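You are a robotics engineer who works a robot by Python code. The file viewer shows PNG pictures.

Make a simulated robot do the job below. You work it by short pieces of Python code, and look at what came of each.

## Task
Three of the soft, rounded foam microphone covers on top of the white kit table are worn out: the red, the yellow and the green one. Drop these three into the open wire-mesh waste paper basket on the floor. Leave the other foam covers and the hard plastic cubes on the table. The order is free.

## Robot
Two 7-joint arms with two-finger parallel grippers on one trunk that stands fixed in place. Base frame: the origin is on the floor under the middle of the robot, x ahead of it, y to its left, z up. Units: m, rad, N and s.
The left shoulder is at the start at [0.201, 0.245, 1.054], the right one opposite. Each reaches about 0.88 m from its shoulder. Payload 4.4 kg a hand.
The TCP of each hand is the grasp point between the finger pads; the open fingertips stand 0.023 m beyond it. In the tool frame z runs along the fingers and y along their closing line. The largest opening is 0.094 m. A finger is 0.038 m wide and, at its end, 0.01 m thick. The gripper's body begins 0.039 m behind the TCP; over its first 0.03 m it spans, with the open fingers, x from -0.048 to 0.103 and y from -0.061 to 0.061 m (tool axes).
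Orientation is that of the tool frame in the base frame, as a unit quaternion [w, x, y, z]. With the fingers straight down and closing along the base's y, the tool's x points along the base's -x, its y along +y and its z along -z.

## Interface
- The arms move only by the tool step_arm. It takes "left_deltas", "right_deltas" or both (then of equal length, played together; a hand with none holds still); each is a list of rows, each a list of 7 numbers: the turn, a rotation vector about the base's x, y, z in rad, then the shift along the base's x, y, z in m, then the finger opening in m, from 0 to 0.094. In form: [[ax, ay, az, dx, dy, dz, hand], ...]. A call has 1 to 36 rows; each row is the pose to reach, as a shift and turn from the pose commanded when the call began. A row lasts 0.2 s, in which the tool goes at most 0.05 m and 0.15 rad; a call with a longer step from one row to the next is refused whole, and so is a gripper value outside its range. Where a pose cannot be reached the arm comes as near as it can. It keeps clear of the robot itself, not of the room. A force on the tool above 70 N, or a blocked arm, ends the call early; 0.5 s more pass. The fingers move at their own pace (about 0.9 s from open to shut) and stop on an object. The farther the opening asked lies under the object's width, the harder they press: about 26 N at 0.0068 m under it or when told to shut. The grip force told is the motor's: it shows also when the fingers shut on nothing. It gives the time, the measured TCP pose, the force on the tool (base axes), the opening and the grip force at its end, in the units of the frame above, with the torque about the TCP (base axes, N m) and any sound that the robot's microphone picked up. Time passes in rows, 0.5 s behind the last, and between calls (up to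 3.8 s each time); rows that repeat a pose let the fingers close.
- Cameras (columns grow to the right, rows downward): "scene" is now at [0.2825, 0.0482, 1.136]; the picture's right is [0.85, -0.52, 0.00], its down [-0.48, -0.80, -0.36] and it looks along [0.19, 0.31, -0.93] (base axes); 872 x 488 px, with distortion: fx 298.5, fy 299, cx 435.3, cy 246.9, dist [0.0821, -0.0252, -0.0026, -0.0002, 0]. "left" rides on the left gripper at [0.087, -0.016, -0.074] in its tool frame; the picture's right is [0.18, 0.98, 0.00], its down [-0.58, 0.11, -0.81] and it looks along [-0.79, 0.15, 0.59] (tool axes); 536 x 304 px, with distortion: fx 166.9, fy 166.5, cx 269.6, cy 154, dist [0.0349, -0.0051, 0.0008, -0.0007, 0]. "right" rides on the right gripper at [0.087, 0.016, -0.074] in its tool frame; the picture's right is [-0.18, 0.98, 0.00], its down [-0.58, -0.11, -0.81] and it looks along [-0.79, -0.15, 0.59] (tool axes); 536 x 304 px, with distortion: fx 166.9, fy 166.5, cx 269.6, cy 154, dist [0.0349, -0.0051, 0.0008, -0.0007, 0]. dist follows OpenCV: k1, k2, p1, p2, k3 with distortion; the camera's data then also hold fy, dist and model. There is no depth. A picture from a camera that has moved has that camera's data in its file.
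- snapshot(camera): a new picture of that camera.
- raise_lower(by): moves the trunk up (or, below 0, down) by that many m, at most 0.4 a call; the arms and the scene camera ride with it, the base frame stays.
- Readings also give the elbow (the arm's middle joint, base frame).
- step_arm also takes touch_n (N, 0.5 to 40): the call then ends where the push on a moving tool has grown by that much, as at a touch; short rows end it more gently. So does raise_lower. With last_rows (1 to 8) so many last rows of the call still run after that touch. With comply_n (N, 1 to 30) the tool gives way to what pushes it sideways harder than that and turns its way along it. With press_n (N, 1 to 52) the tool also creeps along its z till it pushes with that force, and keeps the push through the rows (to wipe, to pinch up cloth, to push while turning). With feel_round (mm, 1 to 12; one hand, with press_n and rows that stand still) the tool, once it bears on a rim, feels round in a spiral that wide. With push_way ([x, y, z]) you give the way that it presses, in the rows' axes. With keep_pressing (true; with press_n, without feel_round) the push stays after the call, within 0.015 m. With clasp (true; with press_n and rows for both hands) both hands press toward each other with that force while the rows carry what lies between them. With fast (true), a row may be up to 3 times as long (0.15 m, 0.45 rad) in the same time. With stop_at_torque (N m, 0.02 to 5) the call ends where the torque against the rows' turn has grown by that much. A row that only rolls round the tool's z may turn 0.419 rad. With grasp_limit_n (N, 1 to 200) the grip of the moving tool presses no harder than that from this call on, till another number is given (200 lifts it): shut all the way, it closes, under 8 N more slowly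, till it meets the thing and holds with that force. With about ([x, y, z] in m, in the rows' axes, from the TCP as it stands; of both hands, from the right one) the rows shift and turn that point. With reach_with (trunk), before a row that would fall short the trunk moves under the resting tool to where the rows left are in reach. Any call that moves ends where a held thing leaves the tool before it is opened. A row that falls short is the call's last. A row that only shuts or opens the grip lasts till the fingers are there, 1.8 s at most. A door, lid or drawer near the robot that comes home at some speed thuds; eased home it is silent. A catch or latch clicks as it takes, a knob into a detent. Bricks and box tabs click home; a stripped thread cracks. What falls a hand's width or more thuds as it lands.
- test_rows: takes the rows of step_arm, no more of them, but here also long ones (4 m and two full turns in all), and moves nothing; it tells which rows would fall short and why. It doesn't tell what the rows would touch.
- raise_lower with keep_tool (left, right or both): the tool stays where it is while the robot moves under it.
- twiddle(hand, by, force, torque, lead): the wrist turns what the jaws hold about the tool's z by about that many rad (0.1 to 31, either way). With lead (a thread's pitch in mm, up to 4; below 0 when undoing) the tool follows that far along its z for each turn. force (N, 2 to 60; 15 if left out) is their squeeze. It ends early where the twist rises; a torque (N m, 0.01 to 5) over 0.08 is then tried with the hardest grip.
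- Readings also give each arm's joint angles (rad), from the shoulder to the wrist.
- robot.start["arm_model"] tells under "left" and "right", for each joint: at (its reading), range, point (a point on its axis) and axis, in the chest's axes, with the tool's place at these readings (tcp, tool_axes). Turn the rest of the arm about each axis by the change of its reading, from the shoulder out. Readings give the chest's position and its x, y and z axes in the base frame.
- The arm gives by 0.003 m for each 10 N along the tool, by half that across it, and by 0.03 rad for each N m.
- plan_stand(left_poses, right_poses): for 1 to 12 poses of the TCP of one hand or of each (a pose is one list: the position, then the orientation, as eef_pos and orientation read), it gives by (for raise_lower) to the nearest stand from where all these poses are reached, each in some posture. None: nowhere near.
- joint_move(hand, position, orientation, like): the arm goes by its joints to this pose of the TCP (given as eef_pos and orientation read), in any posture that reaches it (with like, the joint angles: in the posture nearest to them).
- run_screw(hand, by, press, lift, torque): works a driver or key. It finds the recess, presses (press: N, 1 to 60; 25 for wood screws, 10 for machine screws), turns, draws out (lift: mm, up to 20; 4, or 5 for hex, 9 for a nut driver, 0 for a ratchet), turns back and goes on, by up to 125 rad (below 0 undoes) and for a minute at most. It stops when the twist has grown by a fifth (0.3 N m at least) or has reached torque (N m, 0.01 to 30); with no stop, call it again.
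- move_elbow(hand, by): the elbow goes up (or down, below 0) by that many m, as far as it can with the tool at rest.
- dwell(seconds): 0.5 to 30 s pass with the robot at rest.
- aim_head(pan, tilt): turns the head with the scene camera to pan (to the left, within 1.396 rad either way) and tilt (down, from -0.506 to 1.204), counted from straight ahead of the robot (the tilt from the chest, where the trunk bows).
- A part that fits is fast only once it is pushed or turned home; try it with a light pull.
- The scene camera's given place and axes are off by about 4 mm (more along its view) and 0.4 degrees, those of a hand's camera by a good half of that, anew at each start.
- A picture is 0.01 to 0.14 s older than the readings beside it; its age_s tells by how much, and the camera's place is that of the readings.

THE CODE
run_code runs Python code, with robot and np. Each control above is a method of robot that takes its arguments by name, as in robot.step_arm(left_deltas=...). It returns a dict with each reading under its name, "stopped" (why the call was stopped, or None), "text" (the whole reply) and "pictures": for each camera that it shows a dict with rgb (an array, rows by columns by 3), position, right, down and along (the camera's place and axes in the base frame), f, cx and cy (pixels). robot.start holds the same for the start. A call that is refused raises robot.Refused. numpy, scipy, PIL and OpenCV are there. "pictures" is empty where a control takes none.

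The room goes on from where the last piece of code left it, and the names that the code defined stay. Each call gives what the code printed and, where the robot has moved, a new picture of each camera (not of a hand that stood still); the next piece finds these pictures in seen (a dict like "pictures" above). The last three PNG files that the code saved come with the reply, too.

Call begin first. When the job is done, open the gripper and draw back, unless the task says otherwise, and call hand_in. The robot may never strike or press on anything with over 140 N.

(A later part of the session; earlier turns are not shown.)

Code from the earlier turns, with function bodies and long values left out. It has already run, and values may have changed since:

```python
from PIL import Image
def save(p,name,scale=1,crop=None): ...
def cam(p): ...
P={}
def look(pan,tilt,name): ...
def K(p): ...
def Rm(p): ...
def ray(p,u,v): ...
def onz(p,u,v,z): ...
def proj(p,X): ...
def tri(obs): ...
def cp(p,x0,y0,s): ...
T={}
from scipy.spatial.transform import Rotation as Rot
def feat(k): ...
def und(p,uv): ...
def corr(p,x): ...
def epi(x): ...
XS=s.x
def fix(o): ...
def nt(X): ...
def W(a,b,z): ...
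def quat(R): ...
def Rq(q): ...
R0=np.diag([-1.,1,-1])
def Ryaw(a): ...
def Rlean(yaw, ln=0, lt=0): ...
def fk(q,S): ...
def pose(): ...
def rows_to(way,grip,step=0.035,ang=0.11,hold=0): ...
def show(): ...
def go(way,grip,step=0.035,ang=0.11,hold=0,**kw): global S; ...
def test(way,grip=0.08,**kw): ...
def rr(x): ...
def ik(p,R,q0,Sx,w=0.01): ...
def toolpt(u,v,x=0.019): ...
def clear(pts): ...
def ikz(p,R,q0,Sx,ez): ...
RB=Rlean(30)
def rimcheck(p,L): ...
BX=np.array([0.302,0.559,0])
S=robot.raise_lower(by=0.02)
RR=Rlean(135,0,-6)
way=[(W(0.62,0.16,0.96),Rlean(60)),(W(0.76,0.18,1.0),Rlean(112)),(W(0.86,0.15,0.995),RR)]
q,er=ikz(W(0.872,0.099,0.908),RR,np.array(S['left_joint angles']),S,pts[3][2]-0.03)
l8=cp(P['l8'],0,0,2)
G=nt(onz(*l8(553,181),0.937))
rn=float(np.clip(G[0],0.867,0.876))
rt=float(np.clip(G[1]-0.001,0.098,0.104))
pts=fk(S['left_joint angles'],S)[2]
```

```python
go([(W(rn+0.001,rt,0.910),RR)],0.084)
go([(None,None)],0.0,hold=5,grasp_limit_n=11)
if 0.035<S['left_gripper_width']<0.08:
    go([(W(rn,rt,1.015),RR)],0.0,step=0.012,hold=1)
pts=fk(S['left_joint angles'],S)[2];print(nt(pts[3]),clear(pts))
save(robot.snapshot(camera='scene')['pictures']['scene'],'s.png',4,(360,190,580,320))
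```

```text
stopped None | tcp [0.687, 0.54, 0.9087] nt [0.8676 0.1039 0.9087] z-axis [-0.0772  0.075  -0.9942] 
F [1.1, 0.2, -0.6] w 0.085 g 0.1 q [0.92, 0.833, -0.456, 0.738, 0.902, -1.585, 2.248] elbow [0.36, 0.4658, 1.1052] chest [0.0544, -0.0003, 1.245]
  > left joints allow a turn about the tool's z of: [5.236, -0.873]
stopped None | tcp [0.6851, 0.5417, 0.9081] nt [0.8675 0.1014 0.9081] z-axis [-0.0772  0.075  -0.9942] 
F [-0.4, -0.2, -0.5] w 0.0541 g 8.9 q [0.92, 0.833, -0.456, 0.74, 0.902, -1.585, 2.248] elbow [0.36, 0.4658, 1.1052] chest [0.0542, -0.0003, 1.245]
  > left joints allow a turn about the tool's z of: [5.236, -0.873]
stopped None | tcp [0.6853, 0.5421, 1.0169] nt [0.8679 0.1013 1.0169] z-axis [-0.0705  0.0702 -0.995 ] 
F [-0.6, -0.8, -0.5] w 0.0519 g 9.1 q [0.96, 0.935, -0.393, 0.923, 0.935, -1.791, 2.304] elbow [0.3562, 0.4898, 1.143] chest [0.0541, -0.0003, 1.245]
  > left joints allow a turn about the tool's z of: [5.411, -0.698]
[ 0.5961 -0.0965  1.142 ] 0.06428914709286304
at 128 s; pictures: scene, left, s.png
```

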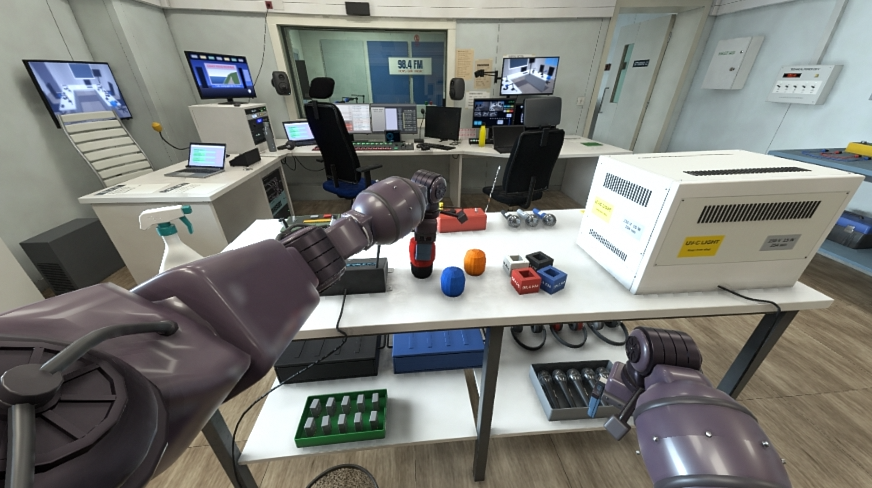

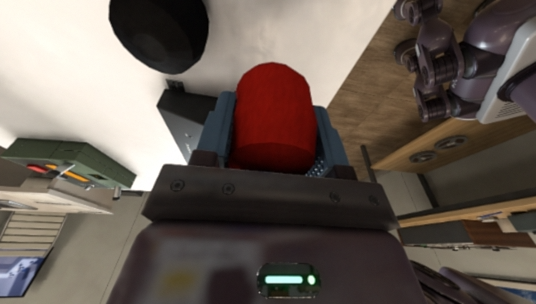

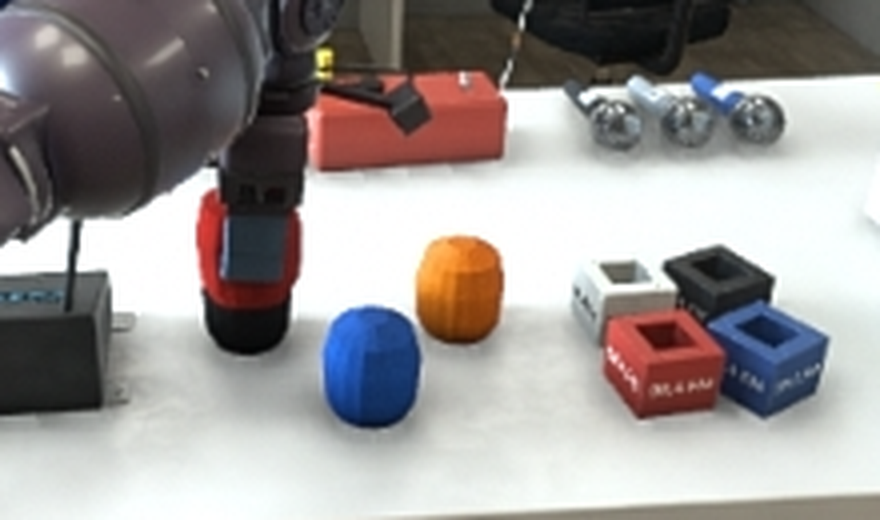

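```python
way1=[(W(0.76,0.17,1.01),Rlean(112)),(W(0.62,0.16,0.96),Rlean(60)),(W(0.59,0.05,0.80),RB)]
tr=robot.test_rows(left_deltas=rows_to(way1,0.0,step=0.03))['text'];print(tr)
if 'every row' in tr:
    go(way1,0.0,step=0.03,hold=1)
    robot.aim_head(pan=0.6,tilt=0.85)
    w2=[(BX+[0,0,0.62],RB)]
    tr=robot.test_rows(left_deltas=rows_to(w2,0.0,step=0.03))['text'];print(tr)
    if 'every row' in tr and not S['stopped']:
        go(w2,0.0,step=0.03,hold=1)
        S=robot.raise_lower(by=-0.13);show()
        test([(BX+[-0.01,0.01,0.34],RB)])
```

```text
every row is in reach
stopped None | tcp [0.4539, 0.381, 0.7987] nt [0.5904 0.0515 0.7987] z-axis [-0.0005  0.0019 -1.    ] 
F [0.9, -0.3, 1.2] w 0.0519 g 9.3 q [0.298, 1.075, -0.644, 1.841, 0.974, -1.339, 1.157] elbow [0.1729, 0.5586, 1.0581] chest [0.0542, -0.0002, 1.2451]
  > left joints allow a turn about the tool's z of: [4.363, -2.793]
every row is in reach
stopped None | tcp [0.2984, 0.561, 0.6203] nt [ 0.6077 -0.1857  0.6203] z-axis [ 0.0014  0.0024 -1.    ] 
F [-0.1, -1.0, -0.3] w 0.0519 g 8.9 q [-0.035, 1.065, -0.663, 1.351, 1.07, -0.761, 0.658] elbow [0.0694, 0.5608, 1.0462] chest [0.0542, -0.0003, 1.2451]
  > left joints allow a turn about the tool's z of: [6.283, -3.316]
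stopped None | tcp [0.3007, 0.561, 0.4912] nt [ 0.6093 -0.1841  0.4912] z-axis [ 0.0088 -0.0018 -1.    ] 
F [0.3, 1.3, -0.6] w 0.0519 g 9.0 q [-0.068, 1.04, -0.335, 1.501, 0.963, -0.714, 0.654] elbow [0.0828, 0.5617, 0.9244] chest [0.1455, 0.0003, 1.1163]
every row is in reach
at 139 s; pictures: scene, right, left
```

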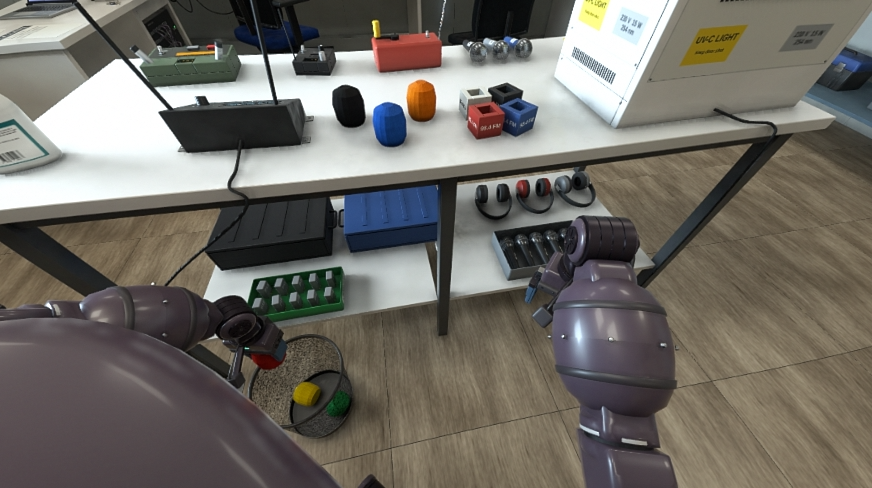

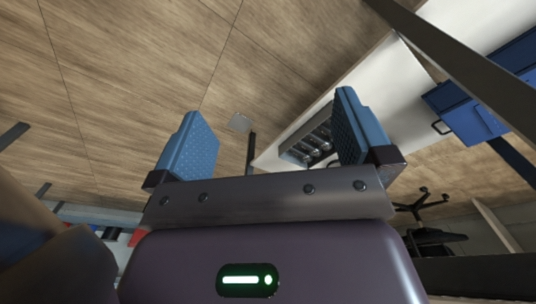

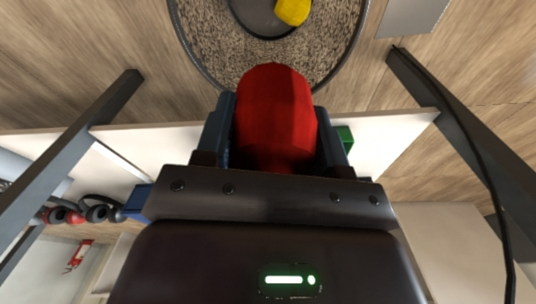

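```python
go([(BX+[-0.015,0.005,0.335],RB)],0.0,step=0.02,hold=2)
go([(None,None)],0.094,hold=6)
S=robot.dwell(seconds=1.5)
go([(BX+[0,0,0.58],RB),([0.33,0.42,0.66],Rot.from_rotvec([0,np.radians(20),0]).as_matrix()@R0)],0.094,step=0.03,hold=1)
S=robot.dwell(seconds=2)
pl=robot.snapshot(camera='left')['pictures']['left'];save(pl,'l.png',2)
ps=robot.snapshot(camera='scene')['pictures']['scene'];save(ps,'s.png',4,(220,310,400,460))
```

```text
stopped None | tcp [0.2862, 0.5624, 0.3353] nt [ 0.6001 -0.1953  0.3353] z-axis [-0.0024  0.0014 -1.    ] 
F [0.8, 0.1, 1.2] w 0.0519 g 8.8 q [0.274, 0.696, -0.452, 0.716, 1.218, -0.515, 0.086] elbow [0.1536, 0.4678, 0.8029] chest [0.1455, 0.0002, 1.1161]
  > left joints allow a turn about the tool's z of: [3.142, -4.189]
stopped None | tcp [0.2864, 0.5624, 0.3354] nt [ 0.6002 -0.1952  0.3354] z-axis [-0.0039 -0.001  -1.    ] 
F [-0.4, 0.2, 0.3] w 0.0939 g 0.0 q [0.272, 0.696, -0.45, 0.716, 1.216, -0.515, 0.093] elbow [0.1536, 0.4678, 0.8029] chest [0.1455, 0.0002, 1.1161]
  > left joints allow a turn about the tool's z of: [3.142, -4.189]
stopped None | tcp [0.3308, 0.4186, 0.6587] nt [ 0.5299 -0.0621  0.6587] z-axis [-0.3426  0.0066 -0.9395] 
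F [0.6, -1.8, -0.2] w 0.0939 g 0.1 q [0.072, 1.335, -0.415, 2.124, 1.108, -1.325, 0.674] elbow [0.1603, 0.607, 0.9982] chest [0.146, -0.0003, 1.1162]
  > left joints allow a turn about the tool's z of: [3.84, -2.793]
at 150 s; pictures: scene, left, l.png, s.png
```

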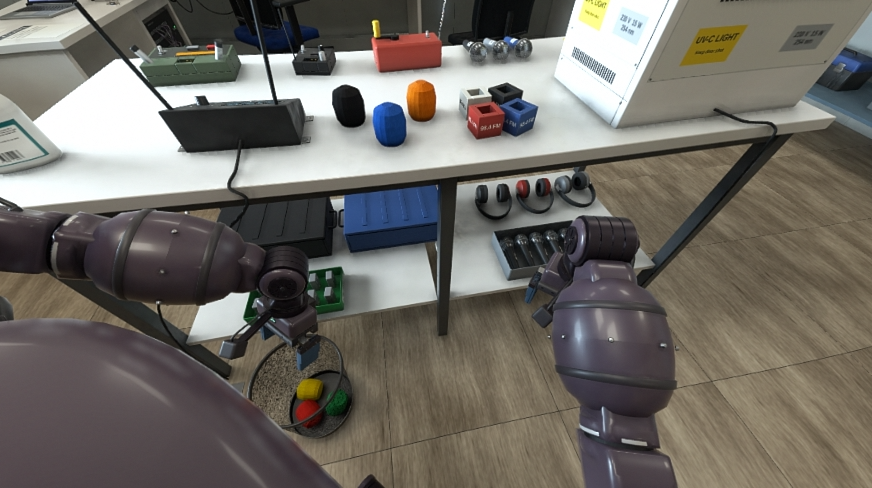

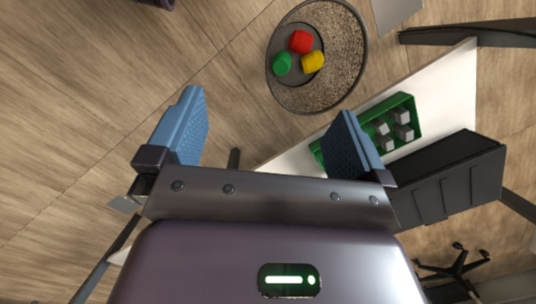

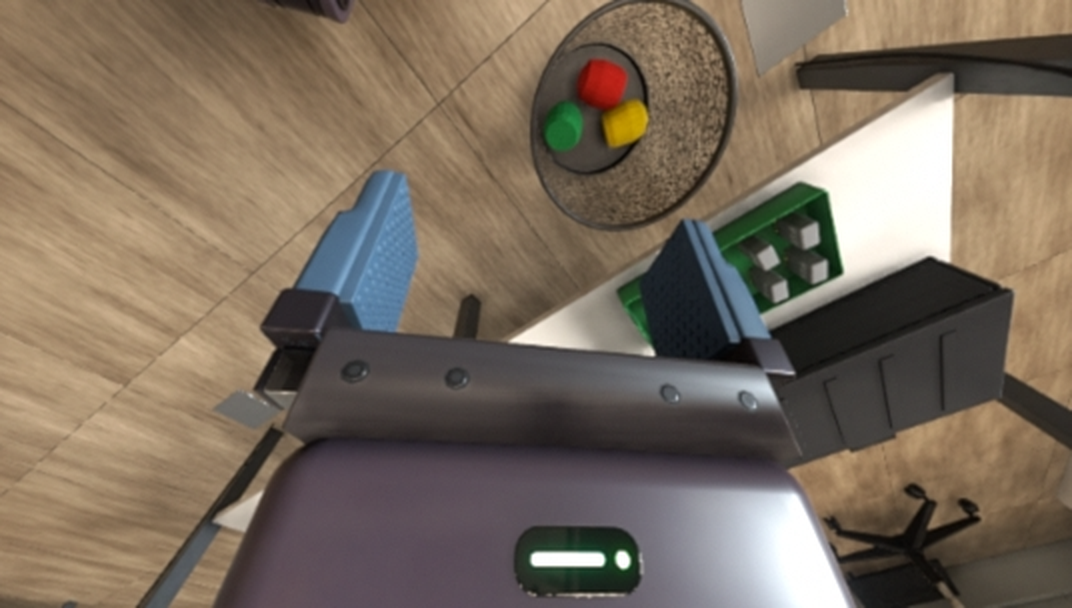

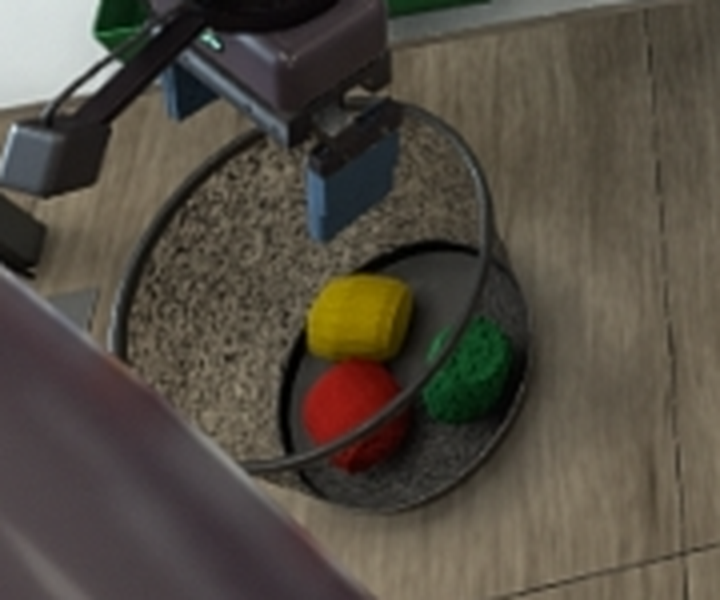

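```python
from PIL import ImageDraw
pc=corr(ps,XS);x0,y0,s_=310,60,4
im=Image.fromarray(ps['rgb']).crop((x0,y0,560,165)).resize((1000,420),Image.LANCZOS);d=ImageDraw.Draw(im)
for X in [T['black'],T['blue'],T['orange'],np.array([0.8568,0.3304,0.8597])]:
    u,v=(proj(pc,X)[0]-[x0,y0]+.5)*s_;d.ellipse((u-4,v-4,u+4,v+4),outline='magenta',width=2)
im.save('chk.png');print(S['left_gripper_width'],S['right_gripper_width'],S['right_eef_pos'])
```

```text
0.0939 0.0939 [0.6411, 0.0204, 0.7405]
at 150 s; pictures: chk.png
```

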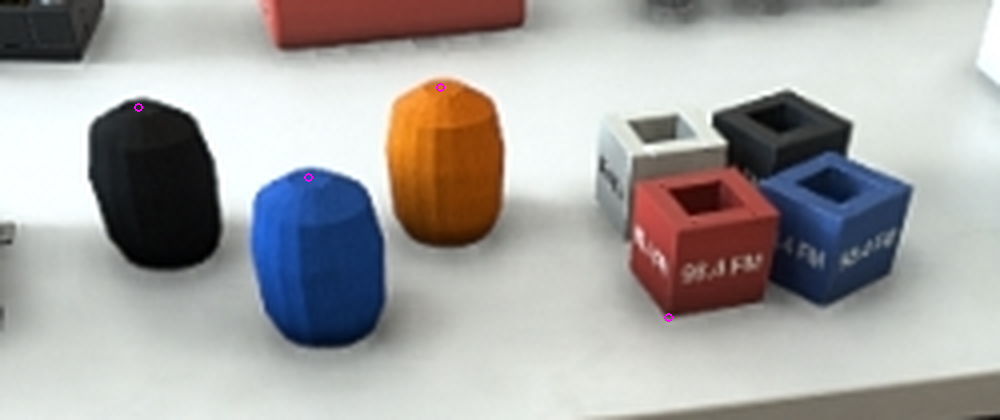

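Request:
hand_in()

```text
Handed in.
```

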